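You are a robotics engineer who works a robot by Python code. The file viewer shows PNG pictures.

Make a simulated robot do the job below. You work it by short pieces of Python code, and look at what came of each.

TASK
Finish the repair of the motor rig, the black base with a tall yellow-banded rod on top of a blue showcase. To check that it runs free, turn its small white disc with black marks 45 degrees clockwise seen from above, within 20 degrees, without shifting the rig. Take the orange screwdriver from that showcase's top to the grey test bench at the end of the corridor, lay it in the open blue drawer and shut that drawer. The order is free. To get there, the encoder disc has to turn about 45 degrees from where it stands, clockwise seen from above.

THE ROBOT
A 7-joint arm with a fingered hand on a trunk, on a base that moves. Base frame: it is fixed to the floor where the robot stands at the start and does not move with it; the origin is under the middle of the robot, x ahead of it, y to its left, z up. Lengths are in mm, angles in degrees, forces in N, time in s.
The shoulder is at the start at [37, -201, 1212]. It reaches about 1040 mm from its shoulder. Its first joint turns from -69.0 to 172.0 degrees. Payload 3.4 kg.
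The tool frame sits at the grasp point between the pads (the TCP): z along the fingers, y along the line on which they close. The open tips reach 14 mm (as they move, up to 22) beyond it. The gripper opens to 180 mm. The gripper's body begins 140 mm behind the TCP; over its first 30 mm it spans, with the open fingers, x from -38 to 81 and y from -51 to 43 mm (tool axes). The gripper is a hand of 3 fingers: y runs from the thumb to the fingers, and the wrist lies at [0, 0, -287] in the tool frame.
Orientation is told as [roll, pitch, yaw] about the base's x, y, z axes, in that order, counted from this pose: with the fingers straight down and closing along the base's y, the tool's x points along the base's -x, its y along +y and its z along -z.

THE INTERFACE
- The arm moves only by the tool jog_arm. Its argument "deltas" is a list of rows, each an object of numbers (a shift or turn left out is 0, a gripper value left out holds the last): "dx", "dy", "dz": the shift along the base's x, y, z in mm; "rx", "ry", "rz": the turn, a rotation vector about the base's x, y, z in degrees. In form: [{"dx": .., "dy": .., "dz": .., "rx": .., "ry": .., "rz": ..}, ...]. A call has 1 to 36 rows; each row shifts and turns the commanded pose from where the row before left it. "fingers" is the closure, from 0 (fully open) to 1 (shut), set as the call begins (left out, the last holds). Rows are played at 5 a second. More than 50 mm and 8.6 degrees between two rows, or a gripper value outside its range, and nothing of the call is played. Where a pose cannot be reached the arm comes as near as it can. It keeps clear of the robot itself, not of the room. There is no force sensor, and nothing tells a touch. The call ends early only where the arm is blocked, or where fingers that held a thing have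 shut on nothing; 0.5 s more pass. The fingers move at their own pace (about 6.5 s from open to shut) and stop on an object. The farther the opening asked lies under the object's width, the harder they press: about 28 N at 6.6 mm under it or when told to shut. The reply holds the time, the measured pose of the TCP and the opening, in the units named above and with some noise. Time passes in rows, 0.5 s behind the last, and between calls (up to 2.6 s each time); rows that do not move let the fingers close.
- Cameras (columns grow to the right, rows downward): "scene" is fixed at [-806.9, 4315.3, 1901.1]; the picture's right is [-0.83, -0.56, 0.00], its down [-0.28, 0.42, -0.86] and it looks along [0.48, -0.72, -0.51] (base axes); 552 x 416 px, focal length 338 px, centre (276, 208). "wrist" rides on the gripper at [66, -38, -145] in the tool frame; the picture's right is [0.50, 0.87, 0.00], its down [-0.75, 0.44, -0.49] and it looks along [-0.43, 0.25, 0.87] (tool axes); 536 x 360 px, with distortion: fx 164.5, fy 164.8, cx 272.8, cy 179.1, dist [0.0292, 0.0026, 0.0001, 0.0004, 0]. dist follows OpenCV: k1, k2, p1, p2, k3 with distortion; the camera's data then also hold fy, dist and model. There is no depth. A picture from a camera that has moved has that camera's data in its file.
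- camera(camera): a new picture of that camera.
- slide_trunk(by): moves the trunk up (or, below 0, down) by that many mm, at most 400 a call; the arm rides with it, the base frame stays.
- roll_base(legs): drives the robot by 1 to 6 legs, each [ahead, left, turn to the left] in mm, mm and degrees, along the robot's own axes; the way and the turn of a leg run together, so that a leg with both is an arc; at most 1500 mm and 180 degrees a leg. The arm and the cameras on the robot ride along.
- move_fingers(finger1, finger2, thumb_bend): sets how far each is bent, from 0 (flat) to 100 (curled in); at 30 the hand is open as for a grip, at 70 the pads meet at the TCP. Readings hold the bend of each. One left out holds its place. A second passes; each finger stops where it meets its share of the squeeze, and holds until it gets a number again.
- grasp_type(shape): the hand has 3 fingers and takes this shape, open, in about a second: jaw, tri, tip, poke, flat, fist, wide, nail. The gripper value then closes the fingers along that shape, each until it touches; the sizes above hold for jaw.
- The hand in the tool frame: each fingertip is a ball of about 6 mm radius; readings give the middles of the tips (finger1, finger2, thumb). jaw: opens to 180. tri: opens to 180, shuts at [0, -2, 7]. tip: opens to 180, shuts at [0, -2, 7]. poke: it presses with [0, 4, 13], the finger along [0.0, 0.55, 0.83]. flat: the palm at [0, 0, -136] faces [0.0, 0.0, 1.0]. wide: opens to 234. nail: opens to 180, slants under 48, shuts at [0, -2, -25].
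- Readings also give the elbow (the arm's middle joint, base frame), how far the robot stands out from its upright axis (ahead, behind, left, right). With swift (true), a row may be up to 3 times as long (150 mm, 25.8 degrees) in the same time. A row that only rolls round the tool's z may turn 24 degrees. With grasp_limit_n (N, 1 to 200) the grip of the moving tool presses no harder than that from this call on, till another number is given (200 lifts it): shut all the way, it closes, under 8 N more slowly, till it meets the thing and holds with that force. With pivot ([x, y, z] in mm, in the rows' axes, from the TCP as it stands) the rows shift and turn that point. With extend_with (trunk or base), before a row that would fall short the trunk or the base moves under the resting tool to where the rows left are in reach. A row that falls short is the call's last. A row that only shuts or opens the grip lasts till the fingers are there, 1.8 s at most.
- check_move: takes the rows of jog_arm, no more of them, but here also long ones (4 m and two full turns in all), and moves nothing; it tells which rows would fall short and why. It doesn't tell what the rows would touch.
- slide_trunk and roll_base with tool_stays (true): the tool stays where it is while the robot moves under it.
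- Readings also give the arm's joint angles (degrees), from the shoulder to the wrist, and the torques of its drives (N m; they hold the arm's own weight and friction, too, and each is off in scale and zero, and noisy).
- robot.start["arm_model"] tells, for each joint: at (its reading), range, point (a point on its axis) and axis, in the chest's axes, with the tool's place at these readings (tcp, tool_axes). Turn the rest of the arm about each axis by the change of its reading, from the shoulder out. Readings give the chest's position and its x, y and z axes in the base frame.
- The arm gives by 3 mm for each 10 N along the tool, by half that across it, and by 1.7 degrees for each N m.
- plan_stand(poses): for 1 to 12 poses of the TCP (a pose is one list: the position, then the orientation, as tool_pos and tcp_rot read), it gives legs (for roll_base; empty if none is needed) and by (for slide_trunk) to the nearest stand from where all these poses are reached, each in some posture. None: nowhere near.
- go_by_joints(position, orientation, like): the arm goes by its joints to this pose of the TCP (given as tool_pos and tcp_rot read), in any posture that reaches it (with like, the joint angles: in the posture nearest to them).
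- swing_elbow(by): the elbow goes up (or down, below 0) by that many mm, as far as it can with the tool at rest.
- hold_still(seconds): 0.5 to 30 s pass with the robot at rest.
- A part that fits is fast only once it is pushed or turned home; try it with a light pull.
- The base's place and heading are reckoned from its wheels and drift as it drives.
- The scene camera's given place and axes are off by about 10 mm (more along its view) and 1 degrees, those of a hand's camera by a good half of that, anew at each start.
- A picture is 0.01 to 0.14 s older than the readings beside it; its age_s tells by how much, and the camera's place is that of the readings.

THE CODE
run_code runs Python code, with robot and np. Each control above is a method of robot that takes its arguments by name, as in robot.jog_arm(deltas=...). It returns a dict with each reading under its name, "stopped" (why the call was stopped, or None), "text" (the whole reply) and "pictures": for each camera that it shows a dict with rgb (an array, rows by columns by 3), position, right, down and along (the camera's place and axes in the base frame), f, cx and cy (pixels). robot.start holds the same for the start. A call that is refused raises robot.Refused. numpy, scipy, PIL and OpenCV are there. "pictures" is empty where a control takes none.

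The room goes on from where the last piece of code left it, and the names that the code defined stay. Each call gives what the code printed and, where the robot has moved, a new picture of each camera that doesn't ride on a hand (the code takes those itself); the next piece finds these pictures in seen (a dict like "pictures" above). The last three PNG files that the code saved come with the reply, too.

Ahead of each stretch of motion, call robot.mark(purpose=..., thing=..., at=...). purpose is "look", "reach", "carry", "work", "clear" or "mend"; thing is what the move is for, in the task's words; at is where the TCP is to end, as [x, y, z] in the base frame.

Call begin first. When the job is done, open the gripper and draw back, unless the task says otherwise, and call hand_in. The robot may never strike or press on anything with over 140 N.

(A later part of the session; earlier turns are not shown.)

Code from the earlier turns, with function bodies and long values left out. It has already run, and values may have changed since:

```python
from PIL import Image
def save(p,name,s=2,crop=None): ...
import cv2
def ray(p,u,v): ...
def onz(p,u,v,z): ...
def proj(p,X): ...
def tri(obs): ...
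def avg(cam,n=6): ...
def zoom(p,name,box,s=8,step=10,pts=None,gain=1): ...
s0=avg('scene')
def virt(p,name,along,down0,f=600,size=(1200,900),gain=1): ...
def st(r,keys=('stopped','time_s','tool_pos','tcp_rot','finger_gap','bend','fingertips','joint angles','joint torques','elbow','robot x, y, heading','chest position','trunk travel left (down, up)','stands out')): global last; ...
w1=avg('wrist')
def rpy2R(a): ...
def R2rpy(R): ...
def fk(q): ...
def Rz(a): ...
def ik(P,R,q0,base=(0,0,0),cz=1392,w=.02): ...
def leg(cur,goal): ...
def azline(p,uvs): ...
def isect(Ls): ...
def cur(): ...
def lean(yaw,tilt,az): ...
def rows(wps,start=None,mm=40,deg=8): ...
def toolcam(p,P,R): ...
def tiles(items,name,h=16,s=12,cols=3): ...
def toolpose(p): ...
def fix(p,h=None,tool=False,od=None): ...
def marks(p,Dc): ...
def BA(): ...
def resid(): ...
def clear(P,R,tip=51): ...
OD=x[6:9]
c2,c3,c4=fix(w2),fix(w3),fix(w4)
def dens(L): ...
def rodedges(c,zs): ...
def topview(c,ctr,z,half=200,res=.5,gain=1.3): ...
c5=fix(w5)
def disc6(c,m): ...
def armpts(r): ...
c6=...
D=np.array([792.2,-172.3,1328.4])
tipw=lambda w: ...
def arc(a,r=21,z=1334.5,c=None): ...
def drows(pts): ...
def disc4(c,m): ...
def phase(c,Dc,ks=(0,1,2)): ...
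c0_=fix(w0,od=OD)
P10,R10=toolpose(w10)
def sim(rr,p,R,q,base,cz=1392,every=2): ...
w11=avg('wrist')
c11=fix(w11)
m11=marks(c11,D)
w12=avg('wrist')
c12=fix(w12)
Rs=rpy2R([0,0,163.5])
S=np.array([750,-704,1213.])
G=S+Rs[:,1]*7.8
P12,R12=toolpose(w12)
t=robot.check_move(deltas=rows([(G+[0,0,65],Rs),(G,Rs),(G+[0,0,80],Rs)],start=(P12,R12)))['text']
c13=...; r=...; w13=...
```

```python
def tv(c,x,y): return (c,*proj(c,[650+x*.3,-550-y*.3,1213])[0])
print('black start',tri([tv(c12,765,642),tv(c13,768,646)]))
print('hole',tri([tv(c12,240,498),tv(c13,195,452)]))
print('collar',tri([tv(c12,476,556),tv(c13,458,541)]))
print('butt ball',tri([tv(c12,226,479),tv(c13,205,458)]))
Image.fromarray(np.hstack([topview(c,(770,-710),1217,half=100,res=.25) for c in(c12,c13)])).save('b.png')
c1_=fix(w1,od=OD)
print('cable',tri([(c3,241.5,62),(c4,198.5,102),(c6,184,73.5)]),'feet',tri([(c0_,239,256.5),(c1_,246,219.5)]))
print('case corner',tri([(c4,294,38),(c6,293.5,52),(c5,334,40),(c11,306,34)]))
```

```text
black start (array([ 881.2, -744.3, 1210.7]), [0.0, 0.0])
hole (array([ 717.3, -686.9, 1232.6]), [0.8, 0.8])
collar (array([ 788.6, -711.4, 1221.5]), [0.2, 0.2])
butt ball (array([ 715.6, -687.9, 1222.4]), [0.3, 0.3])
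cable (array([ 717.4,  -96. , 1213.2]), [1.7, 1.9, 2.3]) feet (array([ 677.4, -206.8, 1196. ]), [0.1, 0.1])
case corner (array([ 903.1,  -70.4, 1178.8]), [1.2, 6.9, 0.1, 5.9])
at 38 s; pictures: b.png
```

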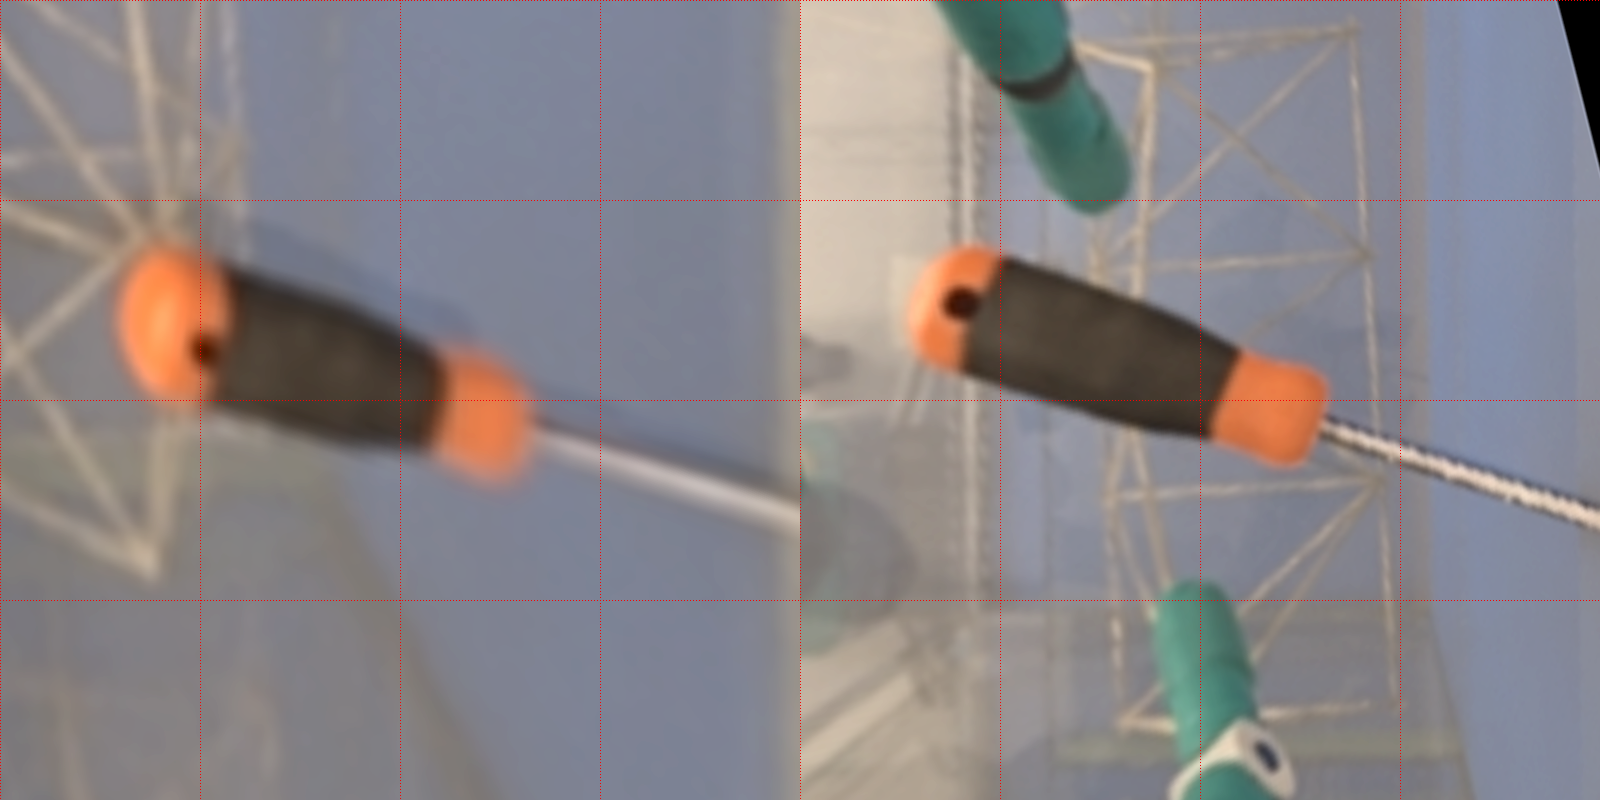

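```python
Rs=rpy2R([0,0,164]);S=np.array([745,-698,1219.]);G=S+Rs[:,1]*6.5
P13,R13=toolpose(w13)
robot.mark(purpose='reach',thing='orange screwdriver',at=G.tolist())
r=robot.jog_arm(deltas=rows([(G+[0,0,20],Rs,21),(G,Rs,7)],start=(P13,R13)),fingers=0.6);st(r,('stopped','tool_pos','joint torques','finger_gap'))
r=robot.jog_arm(deltas=[{}],fingers=1.0,grasp_limit_n=20);st(r)
w14=avg('wrist');c14=fix(w14);save(w14,'w.png',2.5);print(toolpose(w14)[0])
Image.fromarray(topview(c14,(770,-710),1217,half=100,res=.25)).save('b.png')
```

```text
stopped : None
tool_pos : [745.1, -704.3, 1218.1]
joint torques : [1.58, 16.58, 9.25, -3.26, 0.7, -0.15, 0.06]
finger_gap : 71.8
stopped : None
time_s : 42.0
tool_pos : [745.2, -704.1, 1218.0]
tcp_rot : [-0.1, -0.3, 164.0]
finger_gap : 35.1
bend : [67.0, 70.0, 60.0]
fingertips : [[11.0, 9.4, 3.5], [-5.0, 9.1, 4.4], [-0.4, -26.0, 5.7]]
joint angles : [42.6, 121.9, -55.3, 87.5, -66.7, 83.3, -11.7]
joint torques : [0.96, 17.3, 9.79, -3.32, 0.75, -0.12, -0.01]
elbow : [604.3, -1033.7, 1534.9]
robot x, y, heading : [62.4, -952.7, 90.6]
chest position : [69.4, -952.7, 1390.6]
trunk travel left (down, up) : [-497.0, 45.0]
stands out : [318.0, 284.0, 254.0, 796.0]
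[ 744.  -702.7 1218.7]
at 42 s; pictures: scene, w.png, b.png
```

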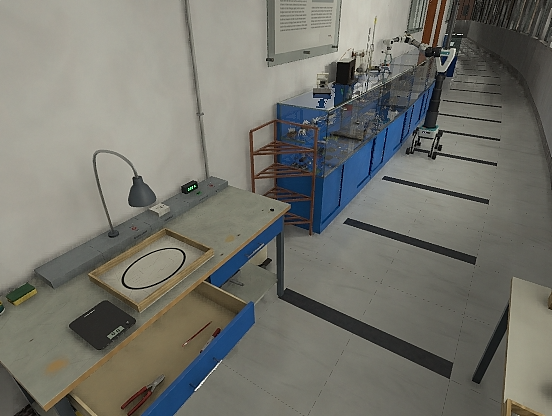

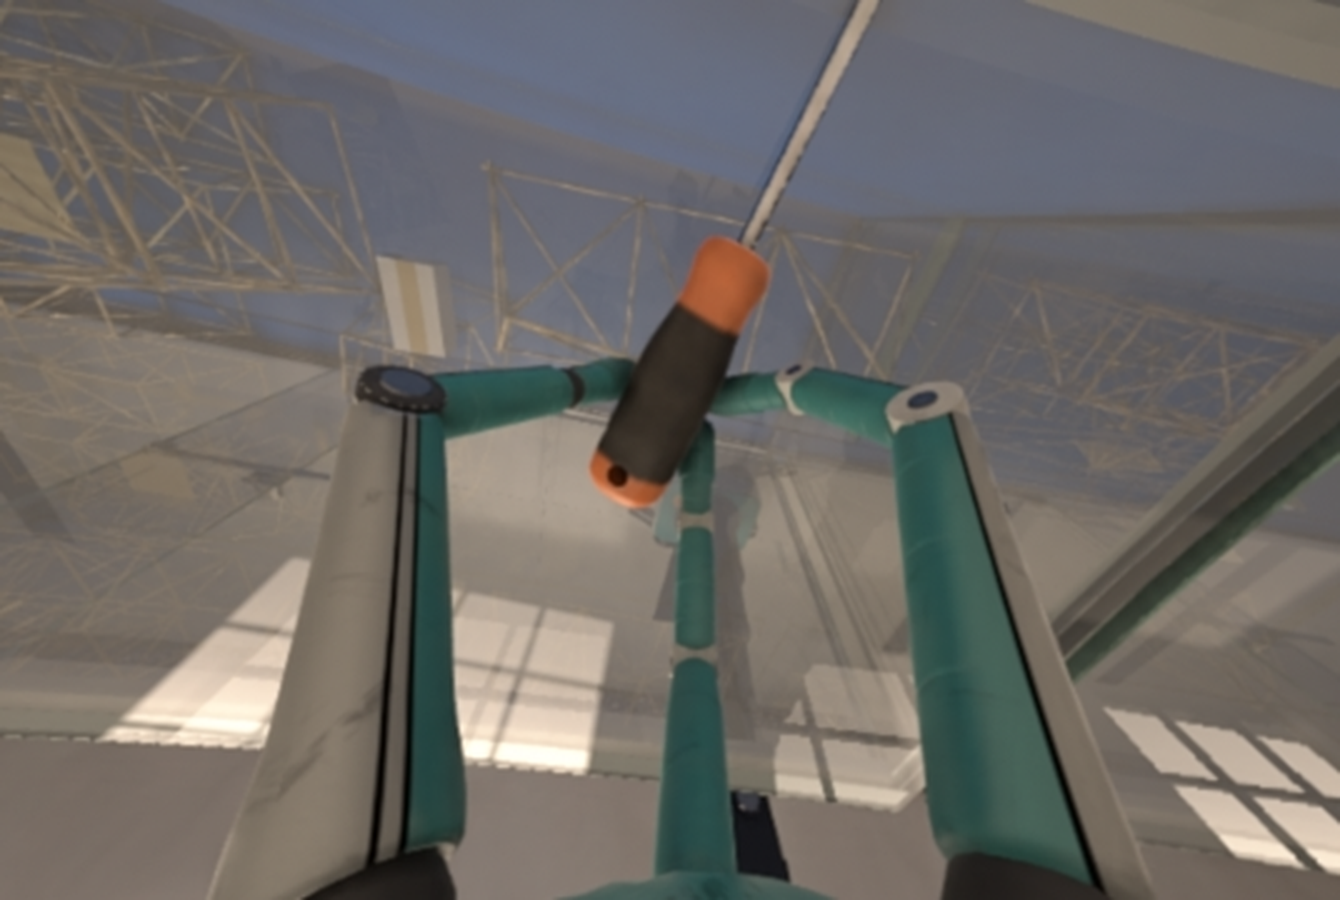

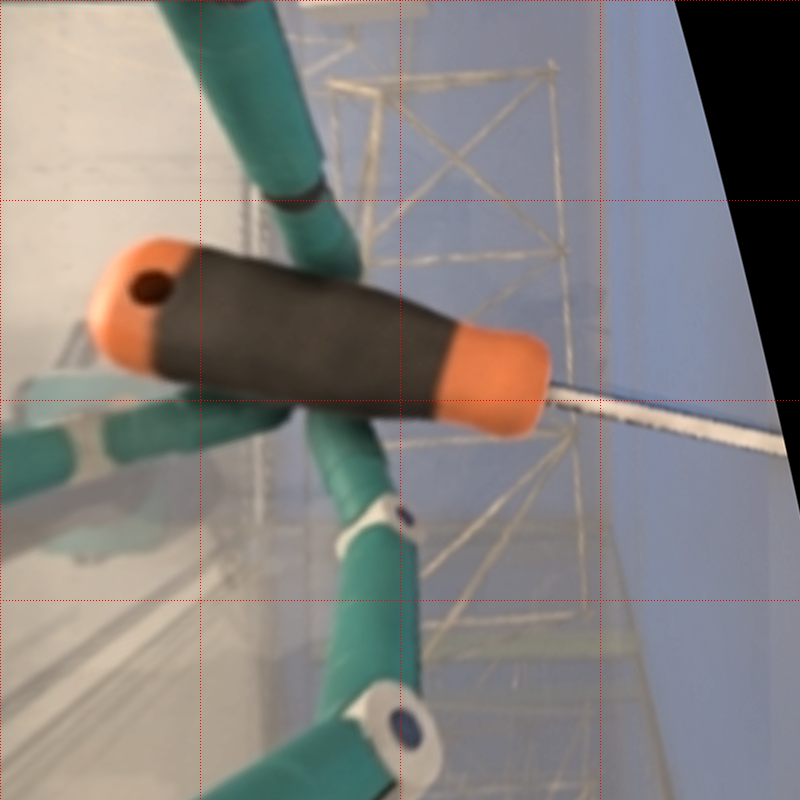

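```python
w15=avg('wrist');print(toolpose(w15)[0])
zoom(w14,'/tmp/a.bmp',(210,80,330,220),6,gain=1.5);zoom(w15,'/tmp/b.bmp',(210,80,330,220),6,gain=1.5,pts=proj(fix(w15,tool=True),last['fingertips']))
Image.fromarray(np.hstack([np.array(Image.open('/tmp/a.bmp')),np.array(Image.open('/tmp/b.bmp'))])).save('b.png')
def orange(w):
    a=w['rgb'].astype(float);m=((a[...,0]>1.6*a[...,1])&(a[...,0]>2*a[...,2])&(a[...,0]>80)).astype('uint8')
    n,lab,S_,cen=cv2.connectedComponentsWithStats(m);return [(cen[i].round(1).tolist(),int(S_[i,4])) for i in range(1,n) if S_[i,4]>60]
print(orange(w13),orange(w14),orange(w15))
```

```text
[ 744.  -702.7 1218.7]
[([281.3, 113.6], 417), ([248.9, 166.9], 130)] [([289.2, 113.6], 880), ([249.2, 192.7], 227)] [([289.2, 113.7], 880), ([249.1, 192.7], 229)]
at 42 s; pictures: b.png
```

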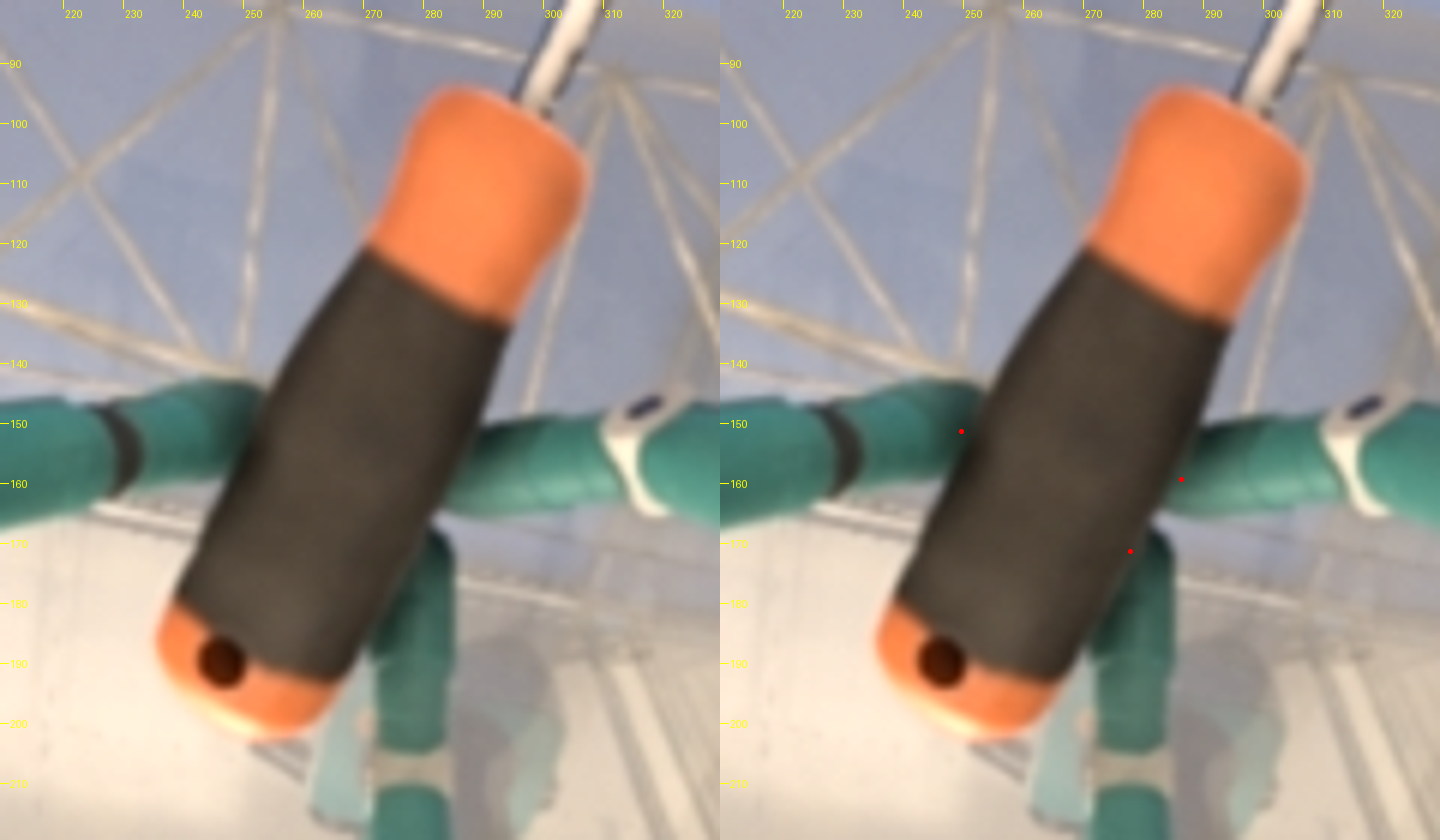

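```python
P15,R15=toolpose(w15)
robot.mark(purpose='carry',thing='orange screwdriver',at=(P15+[-25,0,45]).tolist())
r=robot.jog_arm(deltas=[dict(dz=5),dict(dz=8),dict(dz=10,dx=-4),dict(dz=11,dx=-9),dict(dz=11,dx=-12)]);st(r)
w16=avg('wrist');print(orange(w16));save(w16,'w.png',2.5)
```

```text
stopped : None
time_s : 43.7
tool_pos : [719.2, -706.0, 1261.7]
tcp_rot : [-0.1, -0.3, 163.9]
finger_gap : 35.1
bend : [67.0, 70.0, 60.0]
fingertips : [[11.7, 7.1, 4.3], [-5.4, 6.5, 3.3], [1.0, -28.5, 5.5]]
joint angles : [41.6, 124.9, -49.7, 90.1, -64.7, 87.5, -9.2]
joint torques : [1.36, 17.4, 9.78, -3.35, 0.9, 0.0, 0.1]
elbow : [595.5, -1045.8, 1552.5]
robot x, y, heading : [62.4, -952.7, 90.6]
chest position : [69.4, -952.7, 1390.6]
trunk travel left (down, up) : [-497.0, 45.0]
stands out : [318.0, 284.0, 254.0, 771.0]
[([286.9, 110.6], 829), ([247.6, 191.5], 272)]
at 44 s; pictures: scene, w.png
```

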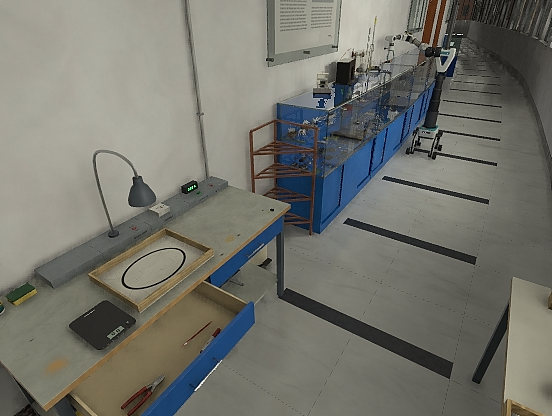

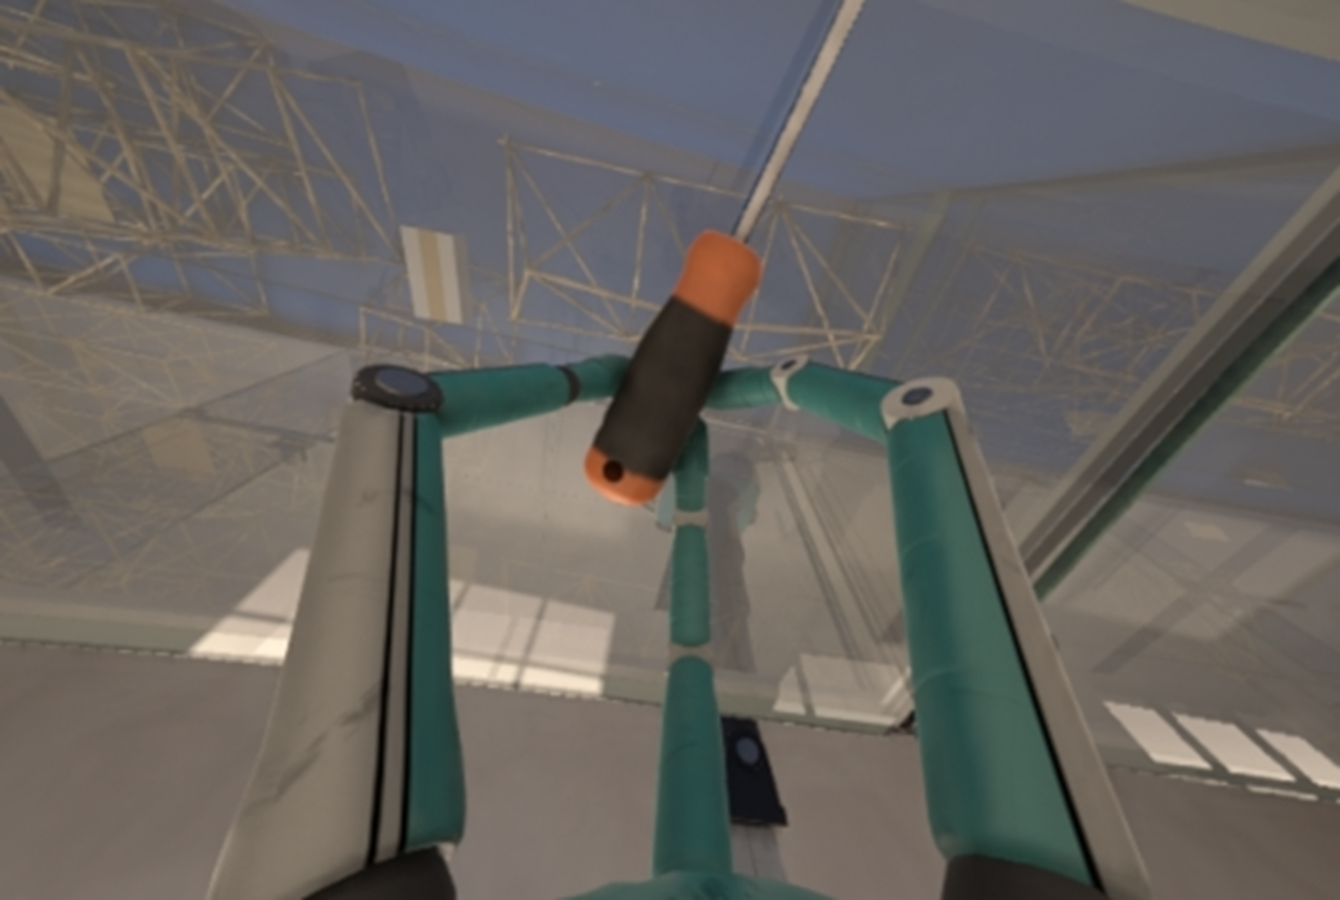

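```python
sc=lambda u,v,z:onz(s0,u-1.5,v+3.5,z)
print('outer wall',[sc(u,v,0) for u,v in[(548,185),(540,130),(525,90)]])
for z in(740,770):print('front top',z,sc(252,301,z),sc(141,415,z),'handle',sc(221,360,z-55),sc(194,390,z-55),'side',sc(202,280.5,z-10),sc(68,394,z-10))
for z in(650,680):print('floor',z,[sc(u,v,z) for u,v in[(182,345),(211,321),(219,328),(200,351),(164,375),(121,407),(128,414),(160,350)]])
P16,R16=toolpose(w16);base=last['robot x, y, heading']
for yaw in(90,):
    Rc=rpy2R([0,0,yaw]);Cp=np.array([base[0]+520,base[1]+380,1310])
    rr=rows([(Cp,Rc)],start=(P16,R16));print(robot.check_move(deltas=rr+rows([(Cp-[0,0,230],Rc)],start=(Cp,Rc)))['text'])
    q=sim(rr,P16,R16,np.array(last['joint angles']),base,every=3)
    Rp=lean(90,60,180)
    q=sim(rows([(Cp-[0,0,230],Rc),(Cp-[0,0,70],Rc),(Cp+[-170,150,-70],lean(90,30,180)),(Cp+[-170,150,-190],Rp),(Cp+[120,150,-190],Rp)],start=(Cp,Rc)),Cp,Rc,q,base,every=3)
```

```text
outer wall [array([-1506. ,  -641.4,     0. ]), array([-1422.3, -3187.1,     0. ]), array([-1090.1, -7017.2,     0. ])]
front top 740 [ -91.2 3459.   740. ] [ -93.3 4059.7  740. ] handle [-146.2 3736.   685. ] [-146.6 3882.9  685. ] side [ 203.4 3482.5  730. ] [ 185.  4155.4  730. ]
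front top 770 [-109.7 3481.1  770. ] [-111.7 4066.4  770. ] handle [-162.5 3750.2  715. ] [-162.9 3893.6  715. ] side [ 177.5 3503.9  760. ] [ 159.6 4159.5  760. ]
floor 650 [array([  59.9, 3759.1,  650. ]), array([  46.2, 3595.6,  650. ]), array([ -11.3, 3604.4,  650. ]), array([ -25.3, 3737.1,  650. ]), array([  14.8, 3893.5,  650. ]), array([  45.7, 4062.7,  650. ]), array([   3.4, 4063.6,  650. ]), array([ 118.4, 3827.9,  650. ])]
floor 680 [array([  39.1, 3772.4,  680. ]), array([  25.7, 3612.8,  680. ]), array([ -30.4, 3621.4,  680. ]), array([ -44.1, 3751. ,  680. ]), array([  -4.9, 3903.6,  680. ]), array([  25.3, 4068.7,  680. ]), array([ -16.1, 4069.6,  680. ]), array([  96.2, 3839.6,  680. ])]
every row is in reach
fingertips at the last pose, as now bent (base frame): [[576.0, -585.0, 1075.0], [576.0, -567.0, 1075.0], [611.0, -572.0, 1073.0]]
3 [ 678.2 -665.1 1277.4] [ 32.1 124.4 -41.   91.7 -61.2  85.7  18.4] 0.0 [  594.4 -1013.   1575.1]
6 [ 637.1 -625.5 1291.4] [ 21.5 125.9 -31.3  93.1 -57.   83.6  45.8] 0.0 [ 586.3 -979.3 1600. ]
9 [ 596.1 -585.9 1305.3] [ 10.9 128.6 -21.9  93.2 -52.2  81.6  72.2] 0.0 [ 572.4 -941.8 1625. ]
10 [ 582.4 -572.7 1310. ] [  7.6 129.7 -18.9  92.9 -50.7  81.1  80.8] 0.0 [ 567.1 -928.8 1632.1]
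3 [ 582.4 -572.7 1195. ] [  5.  121.8 -23.4  99.  -59.5  70.4  86.1] 0.0 [ 597.9 -914.5 1586.3]
6 [ 582.4 -572.7 1080. ] [ -4.4 113.8 -23.5  99.8 -68.2  60.2  90.4] 0.0 [ 621.2 -886.6 1533.2]
9 [ 582.4 -572.7 1200. ] [  5.8 121.1 -22.7  98.7 -60.2  71.9  86.5] 0.0 [ 600.1 -916.8 1582.7]
12 [ 525.7 -522.7 1240. ] [ -9.8 131.7  -4.3 100.8 -60.7  71.2  99.7] 0.1 [ 552.4 -852.7 1637.5]
15 [ 440.7 -447.7 1240. ] [-33.5 142.1  23.3  95.8 -70.8  79.9 120.7] 0.1 [ 488.4 -731.7 1635.9]
18 [ 412.4 -422.7 1180. ] [-59.2 147.   46.6  92.5 -94.   99.5 138.5] 0.2 [ 451.2 -629.4 1545.2]
21 [ 448.6 -422.7 1120. ] [ -66.   147.    43.5   95.3 -105.9  102.1  144.7] 30.7 [ 452.1 -613.5 1507.1]
24 [ 557.4 -422.7 1120. ] [ -64.9  143.4   34.7   89.9 -110.    95.7  139.1] 0.1 [ 475.8 -627.6 1503.9]
27 [ 666.1 -422.7 1120. ] [ -60.7  136.1   26.6   85.8 -114.6   86.6  131.4] 0.1 [ 518.3 -663.7 1507.6]
28 [ 702.4 -422.7 1120. ] [ -59.7  134.1   24.1   83.3 -115.7   83.1  128.6] 0.1 [ 528.9 -673.8 1506.7]
at 44 s; pictures: scene
```

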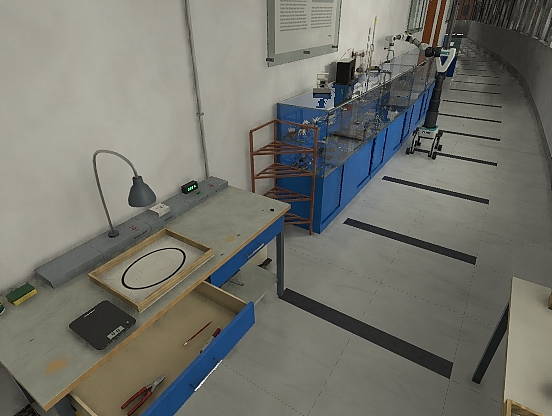

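```python
Rc=rpy2R([0,0,268]);Cp=np.array([base[0]+520,base[1]+360,1310])
rr=rows([(Cp,Rc)],start=(P16,R16),deg=7)
t=robot.check_move(deltas=rr+rows([(Cp+[40,0,-240],Rc)],start=(Cp,Rc)))['text'];print(t)
if t.startswith('every'):
    robot.mark(purpose='carry',thing='orange screwdriver',at=Cp.tolist())
    r=robot.jog_arm(deltas=rr);st(r)
    w17=avg('wrist');print(orange(w17));save(w17,'w.png',2)
```

```text
every row is in reach
fingertips at the last pose, as now bent (base frame): [[630.0, -580.0, 1065.0], [630.0, -598.0, 1064.0], [595.0, -591.0, 1062.0]]
stopped : None
time_s : 48.1
tool_pos : [583.1, -591.1, 1308.7]
tcp_rot : [-0.4, 0.3, -91.8]
finger_gap : 35.4
bend : [67.0, 70.0, 59.0]
fingertips : [[13.0, 6.2, 4.3], [-4.9, 7.2, 4.1], [1.0, -28.5, 5.5]]
joint angles : [19.1, 112.3, -9.4, 94.6, -68.0, 98.2, -87.0]
joint torques : [7.43, 18.32, 9.42, -2.7, 0.78, -0.01, 0.05]
elbow : [618.9, -942.3, 1536.3]
robot x, y, heading : [62.4, -952.7, 90.6]
chest position : [69.3, -950.5, 1392.3]
trunk travel left (down, up) : [-497.0, 45.0]
stands out : [443.0, 284.0, 254.0, 662.0]
[([286.2, 108.9], 797), ([247.9, 192.0], 306)]
at 48 s; pictures: scene, w.png
```

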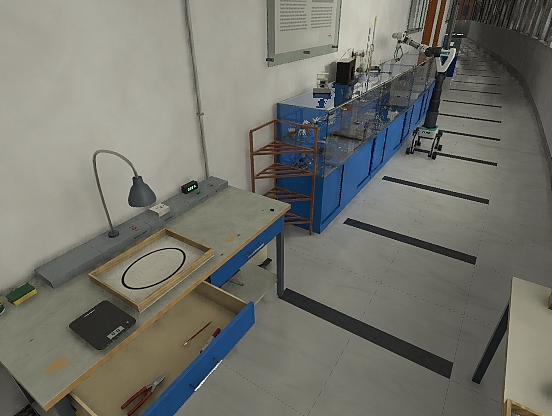

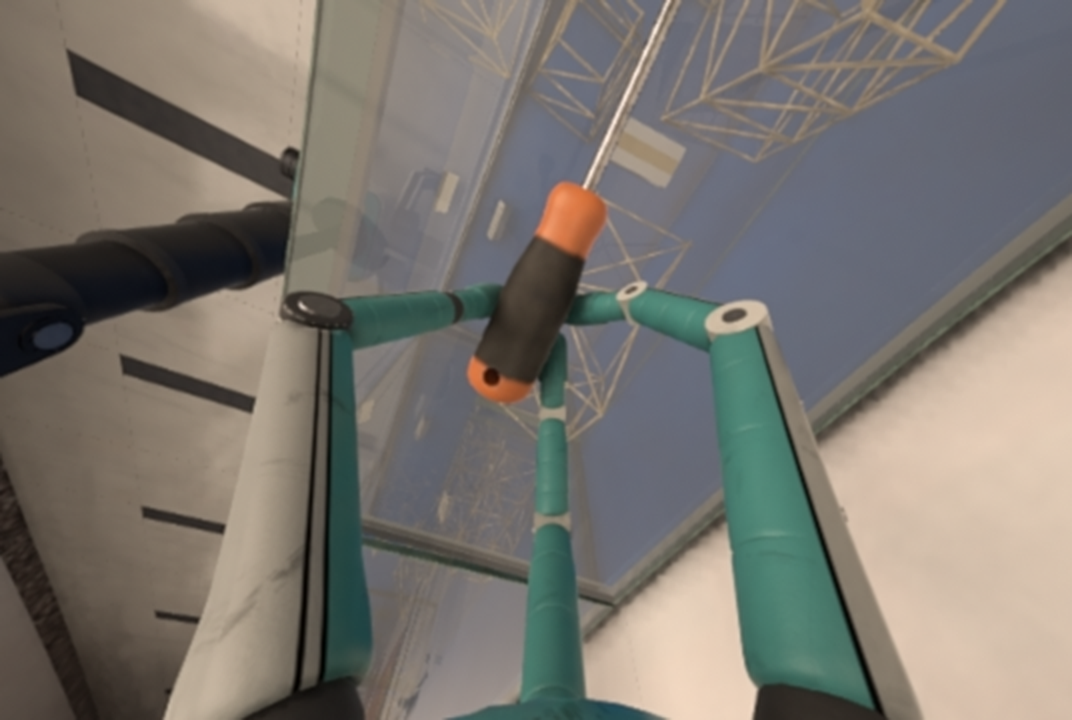

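```python
robot.mark(purpose='carry',thing='orange screwdriver',at=[60,2100,1310])
r=robot.roll_base(legs=[[1200,500,0],[1500,0,0]]);st(r)
w18=avg('wrist');print(orange(w18));save(w18,'w.png',2)
```

```text
stopped : None
time_s : 61.5
tool_pos : [22.2, 2100.6, 1308.3]
tcp_rot : [-0.4, 0.1, -89.2]
finger_gap : 34.9
bend : [67.0, 70.0, 59.0]
fingertips : [[12.4, 7.5, 3.9], [-4.9, 7.2, 4.1], [1.0, -28.5, 5.5]]
joint angles : [19.2, 112.3, -9.5, 94.7, -68.0, 98.3, -86.9]
joint torques : [6.63, 18.8, 10.14, -3.44, 0.85, -0.11, 0.02]
elbow : [77.2, 1752.1, 1535.4]
robot x, y, heading : [-479.6, 1716.4, 93.4]
chest position : [-474.1, 1719.0, 1391.4]
trunk travel left (down, up) : [-498.0, 45.0]
stands out : [444.0, 291.0, 267.0, 662.0]
[([285.8, 109.5], 836), ([483.8, 220.9], 1070), ([247.9, 192.1], 275), ([334.0, 210.3], 267), ([422.5, 188.7], 65), ([431.8, 201.9], 95)]
at 62 s; pictures: scene, w.png
```

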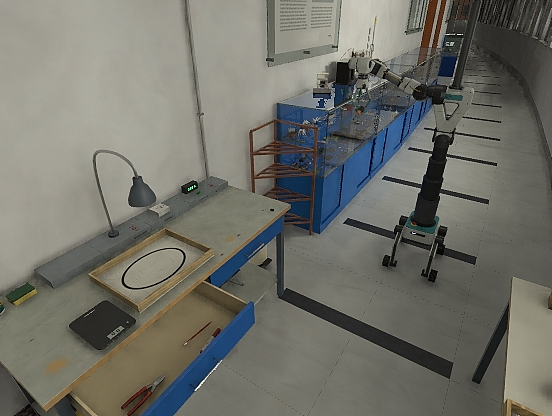

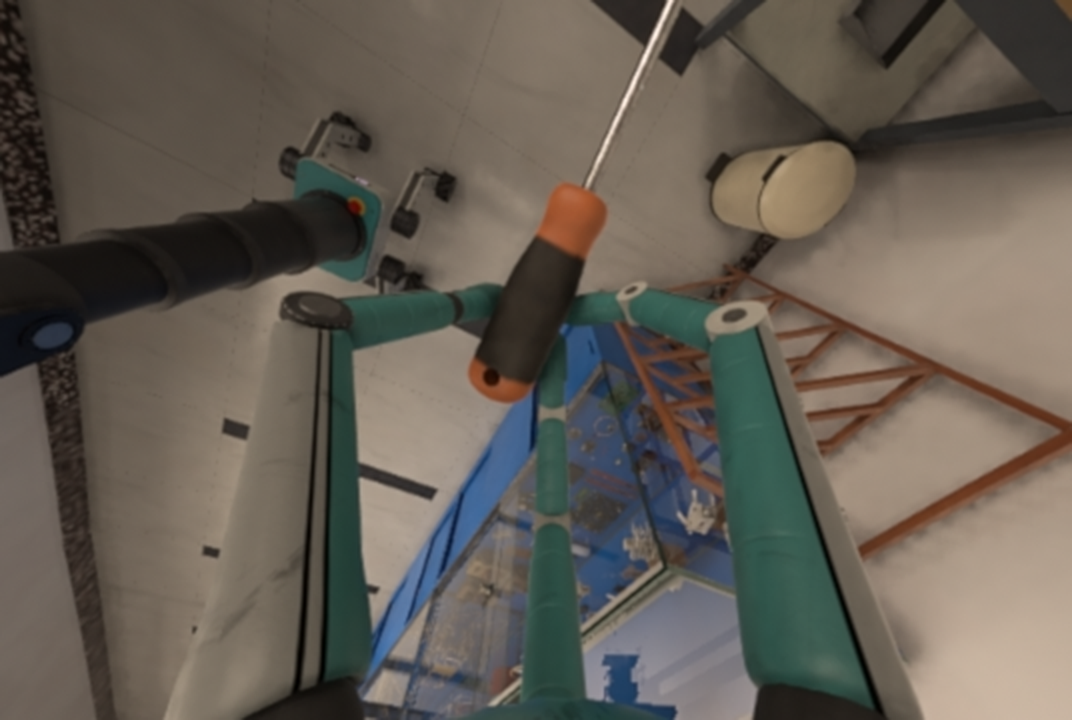

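```python
c18=fix(w18);s18=avg('scene')
print('leg',onz(c18,350,21.5,0),'stripe',onz(c18,340.5,38,0),onz(c18,296,0,0),'scene stripe',sc(285.5,288,0),sc(453,363,0))
print('showcase top edge',onz(c18,333,284,1200),onz(c18,246,351,1200),'bottom',onz(c18,253,203,0),onz(c18,187,330,0))
b=last['robot x, y, heading'];B=Rz(b[2])
pts=[np.r_[b[:2],0]+B@[a,l,0] for a,l in[(0,0),(270,200),(270,-200),(-210,200),(-210,-200)]]+[last['tool_pos'],last['elbow'],last['chest position'],c18['position']]
zoom(s18,'a.png',(330,40,490,300),4,gain=1.3,pts=proj(s18,pts)+[1.5,-3.5])
Image.fromarray(topview(c18,(-100,2000),0,half=1000,res=2)).save('b.png')
```

```text
leg [ 239.7 2723.1    0. ] stripe [ 242.8 2633.3    0. ] [-118.  2625.1    0. ] scene stripe [ 229.9 2659.4    0. ] [-979. 2625.    0.]
showcase top edge [ 372.4 1838.1 1200. ] [ 371.8 1308.8 1200. ] bottom [ 373.8 1093.5   -0. ] [  685.9 -2246.2     0. ]
at 62 s; pictures: a.png, b.png
```

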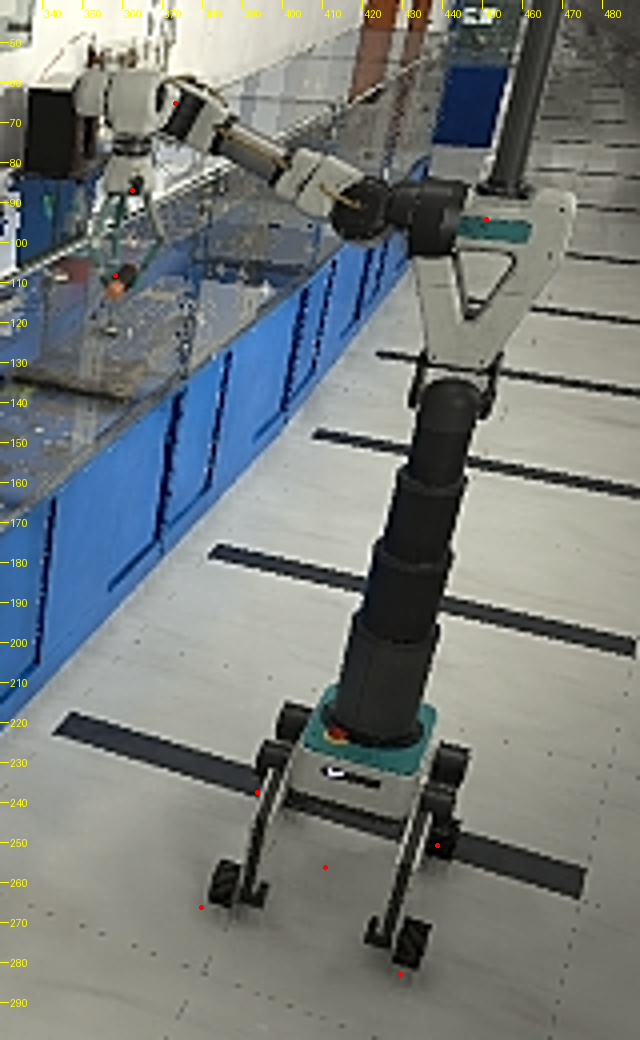

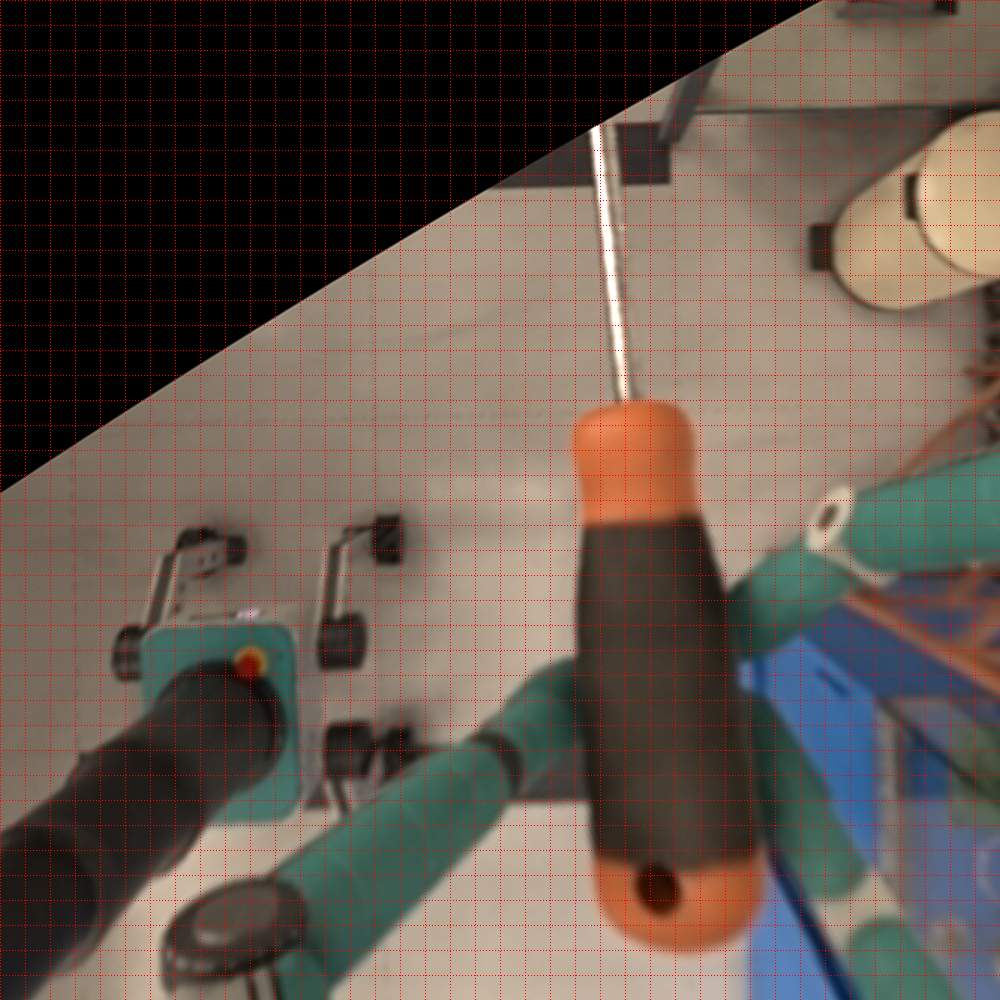

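```python
b=last['robot x, y, heading'];mid=[-470,2600,91];goal=[-460,3460,91]
L=[leg(b,mid),leg(mid,goal)];print(L)
robot.mark(purpose='carry',thing='orange screwdriver',at=[60,3825,1310])
r=robot.roll_base(legs=L);st(r)
w19=avg('wrist');c19=fix(w19);print(orange(w19)[:3]);save(w19,'w.png',2.5)
s19=avg('scene');save(s19,'s.png',2.5)
```

```text
[[882.6447171074453, -43.51557338190562, -2.4000000000000057], [859.6944937701237, -25.007546487627692, 0.0]]
stopped : None
time_s : 70.8
tool_pos : [52.8, 3844.0, 1308.6]
tcp_rot : [-0.3, 0.2, -91.2]
finger_gap : 34.9
bend : [67.0, 70.0, 59.0]
fingertips : [[12.4, 7.5, 3.9], [-4.9, 7.2, 4.1], [1.0, -28.5, 5.5]]
joint angles : [19.1, 112.3, -9.4, 94.6, -68.0, 98.2, -86.9]
joint torques : [6.69, 18.55, 9.95, -3.9, 0.84, -0.11, 0.0]
elbow : [94.3, 3491.9, 1536.4]
robot x, y, heading : [-467.5, 3480.3, 91.1]
chest position : [-458.2, 3480.3, 1392.1]
trunk travel left (down, up) : [-498.0, 45.0]
stands out : [443.0, 275.0, 269.0, 662.0]
[([285.6, 109.2], 843), ([247.7, 192.3], 284)]
at 71 s; pictures: scene, w.png, s.png
```

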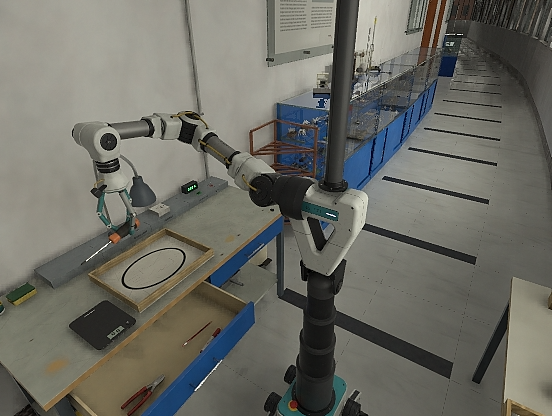

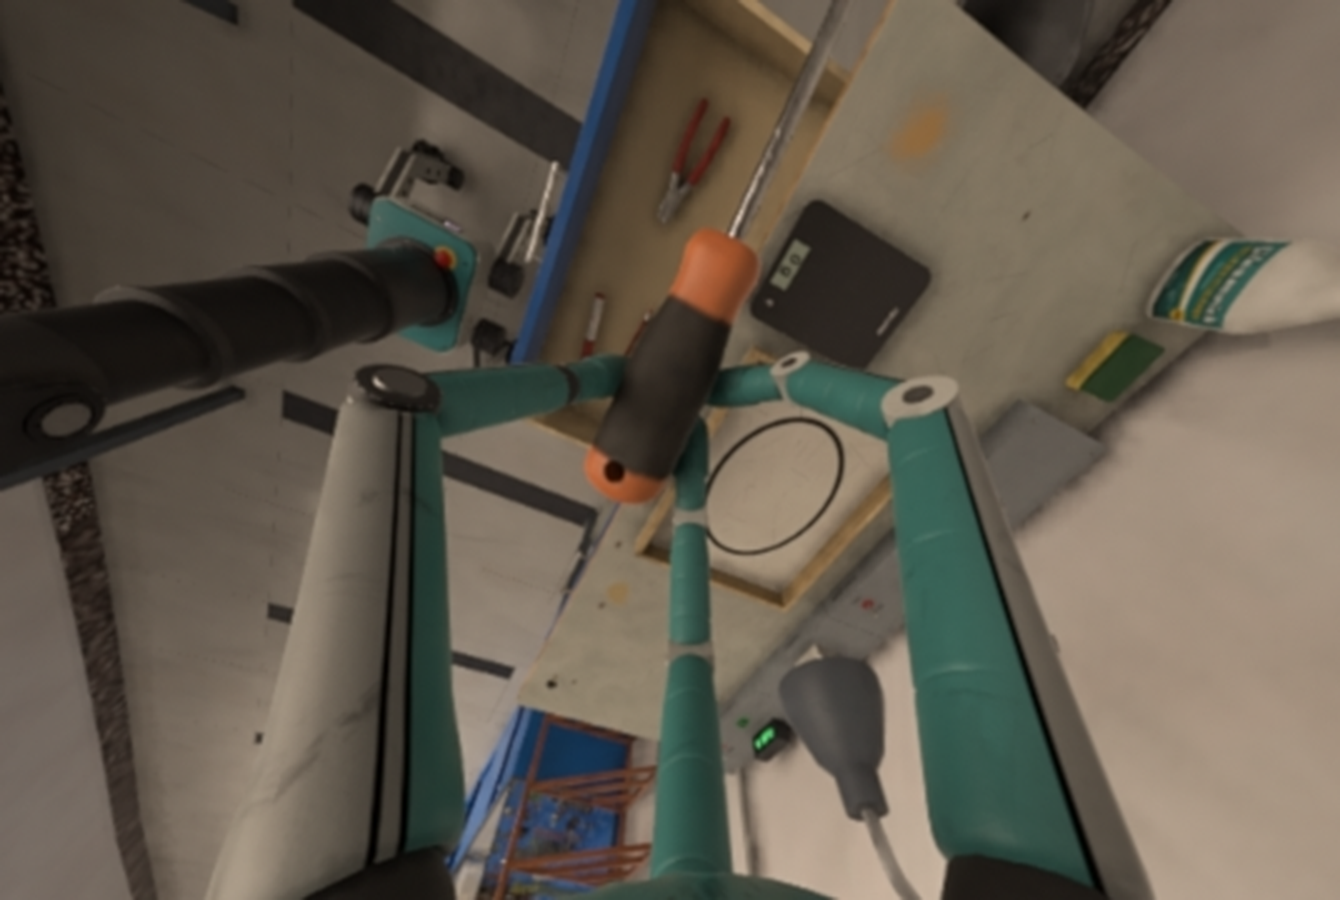

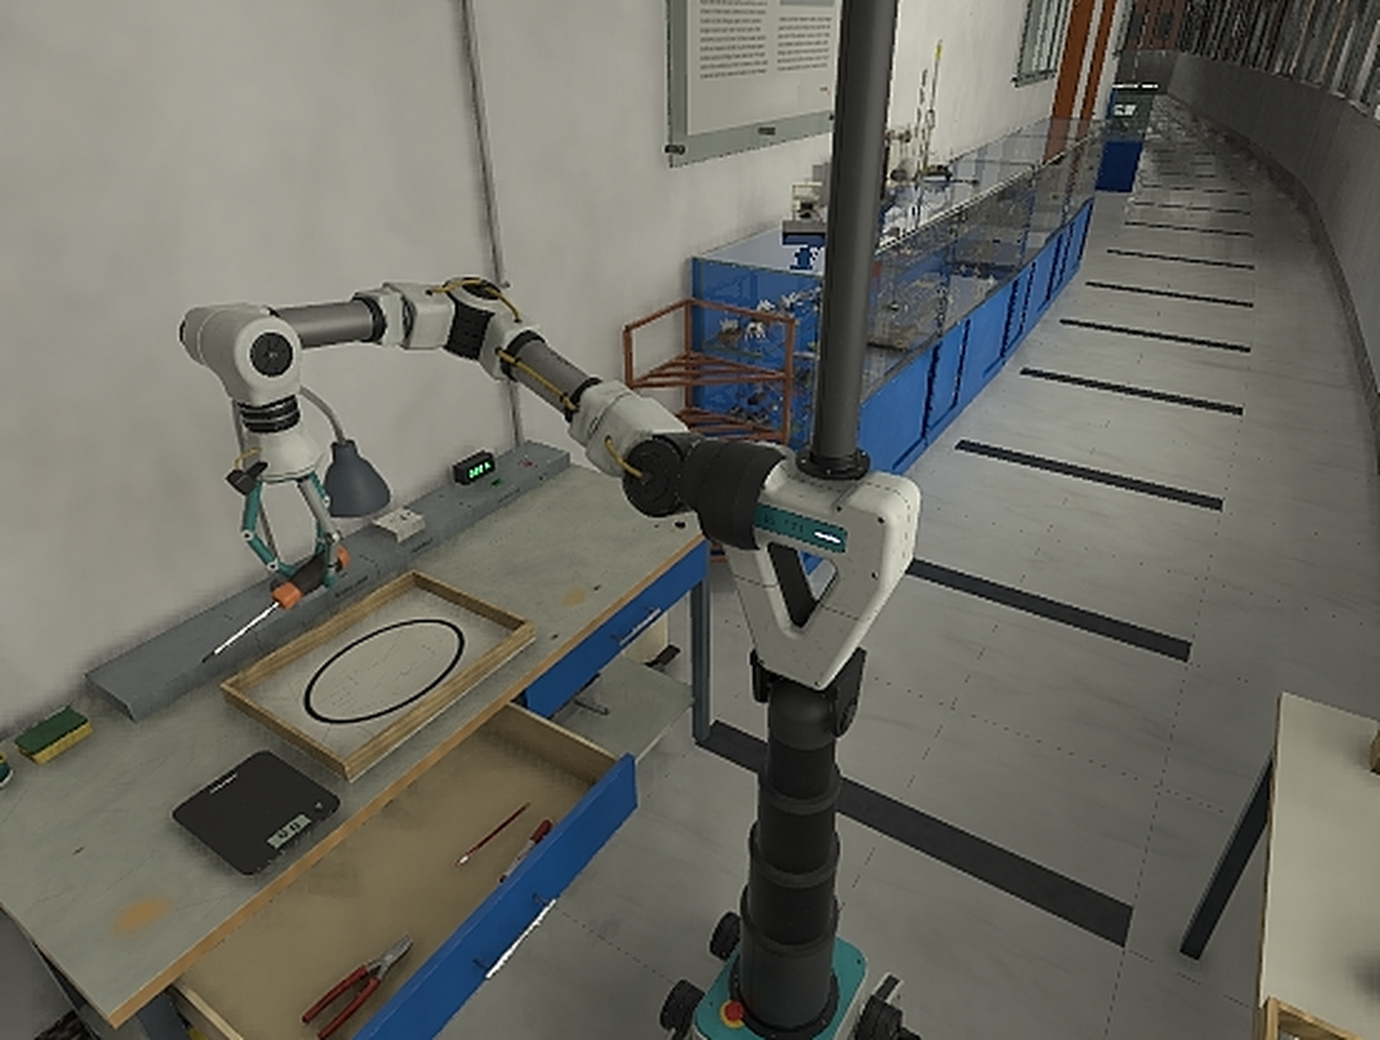

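```python
lamp=tri([(c19,333,280),(s0,142-1.5,194+3.5)]);print('lamp',lamp)
sp=tri([(c19,368,52),(s0,57-1.5,365+3.5)]);print('stain',sp)
if lamp[0][0]>330 and sp[0][2]<840:
    robot.mark(purpose='carry',thing='orange screwdriver',at=[53,3844,930])
    r=robot.slide_trunk(by=-380);st(r)
    w20=avg('wrist');c20=fix(w20);print(orange(w20)[:4]);save(w20,'w.png',2.5)
    s20=avg('scene');save(s20,'s.png',2.5)
```

```text
lamp (array([ 363.2, 3597.7, 1216.7]), [4.3, 4.3])
stain (array([ 242. , 4129.3,  814.5]), [6.9, 6.9])
stopped : None
time_s : 76.0
tool_pos : [53.0, 3844.6, 930.2]
tcp_rot : [-0.3, -0.1, -91.1]
finger_gap : 34.9
bend : [67.0, 70.0, 59.0]
fingertips : [[12.4, 7.5, 3.9], [-4.9, 7.2, 4.1], [1.0, -28.5, 5.5]]
joint angles : [64.2, 122.6, -34.3, 105.7, -64.1, 97.7, -91.4]
joint torques : [1.37, 13.57, 9.47, -4.23, 0.88, -0.06, 0.04]
elbow : [68.0, 3493.1, 1158.2]
robot x, y, heading : [-467.4, 3480.3, 91.1]
chest position : [-462.3, 3580.7, 1010.8]
trunk travel left (down, up) : [-118.0, 425.0]
stands out : [443.0, 274.0, 269.0, 647.0]
[([276.9, 23.8], 236), ([297.7, 28.5], 337), ([285.7, 109.3], 865), ([126.3, 109.2], 75)]
at 76 s; pictures: scene, w.png, s.png
```

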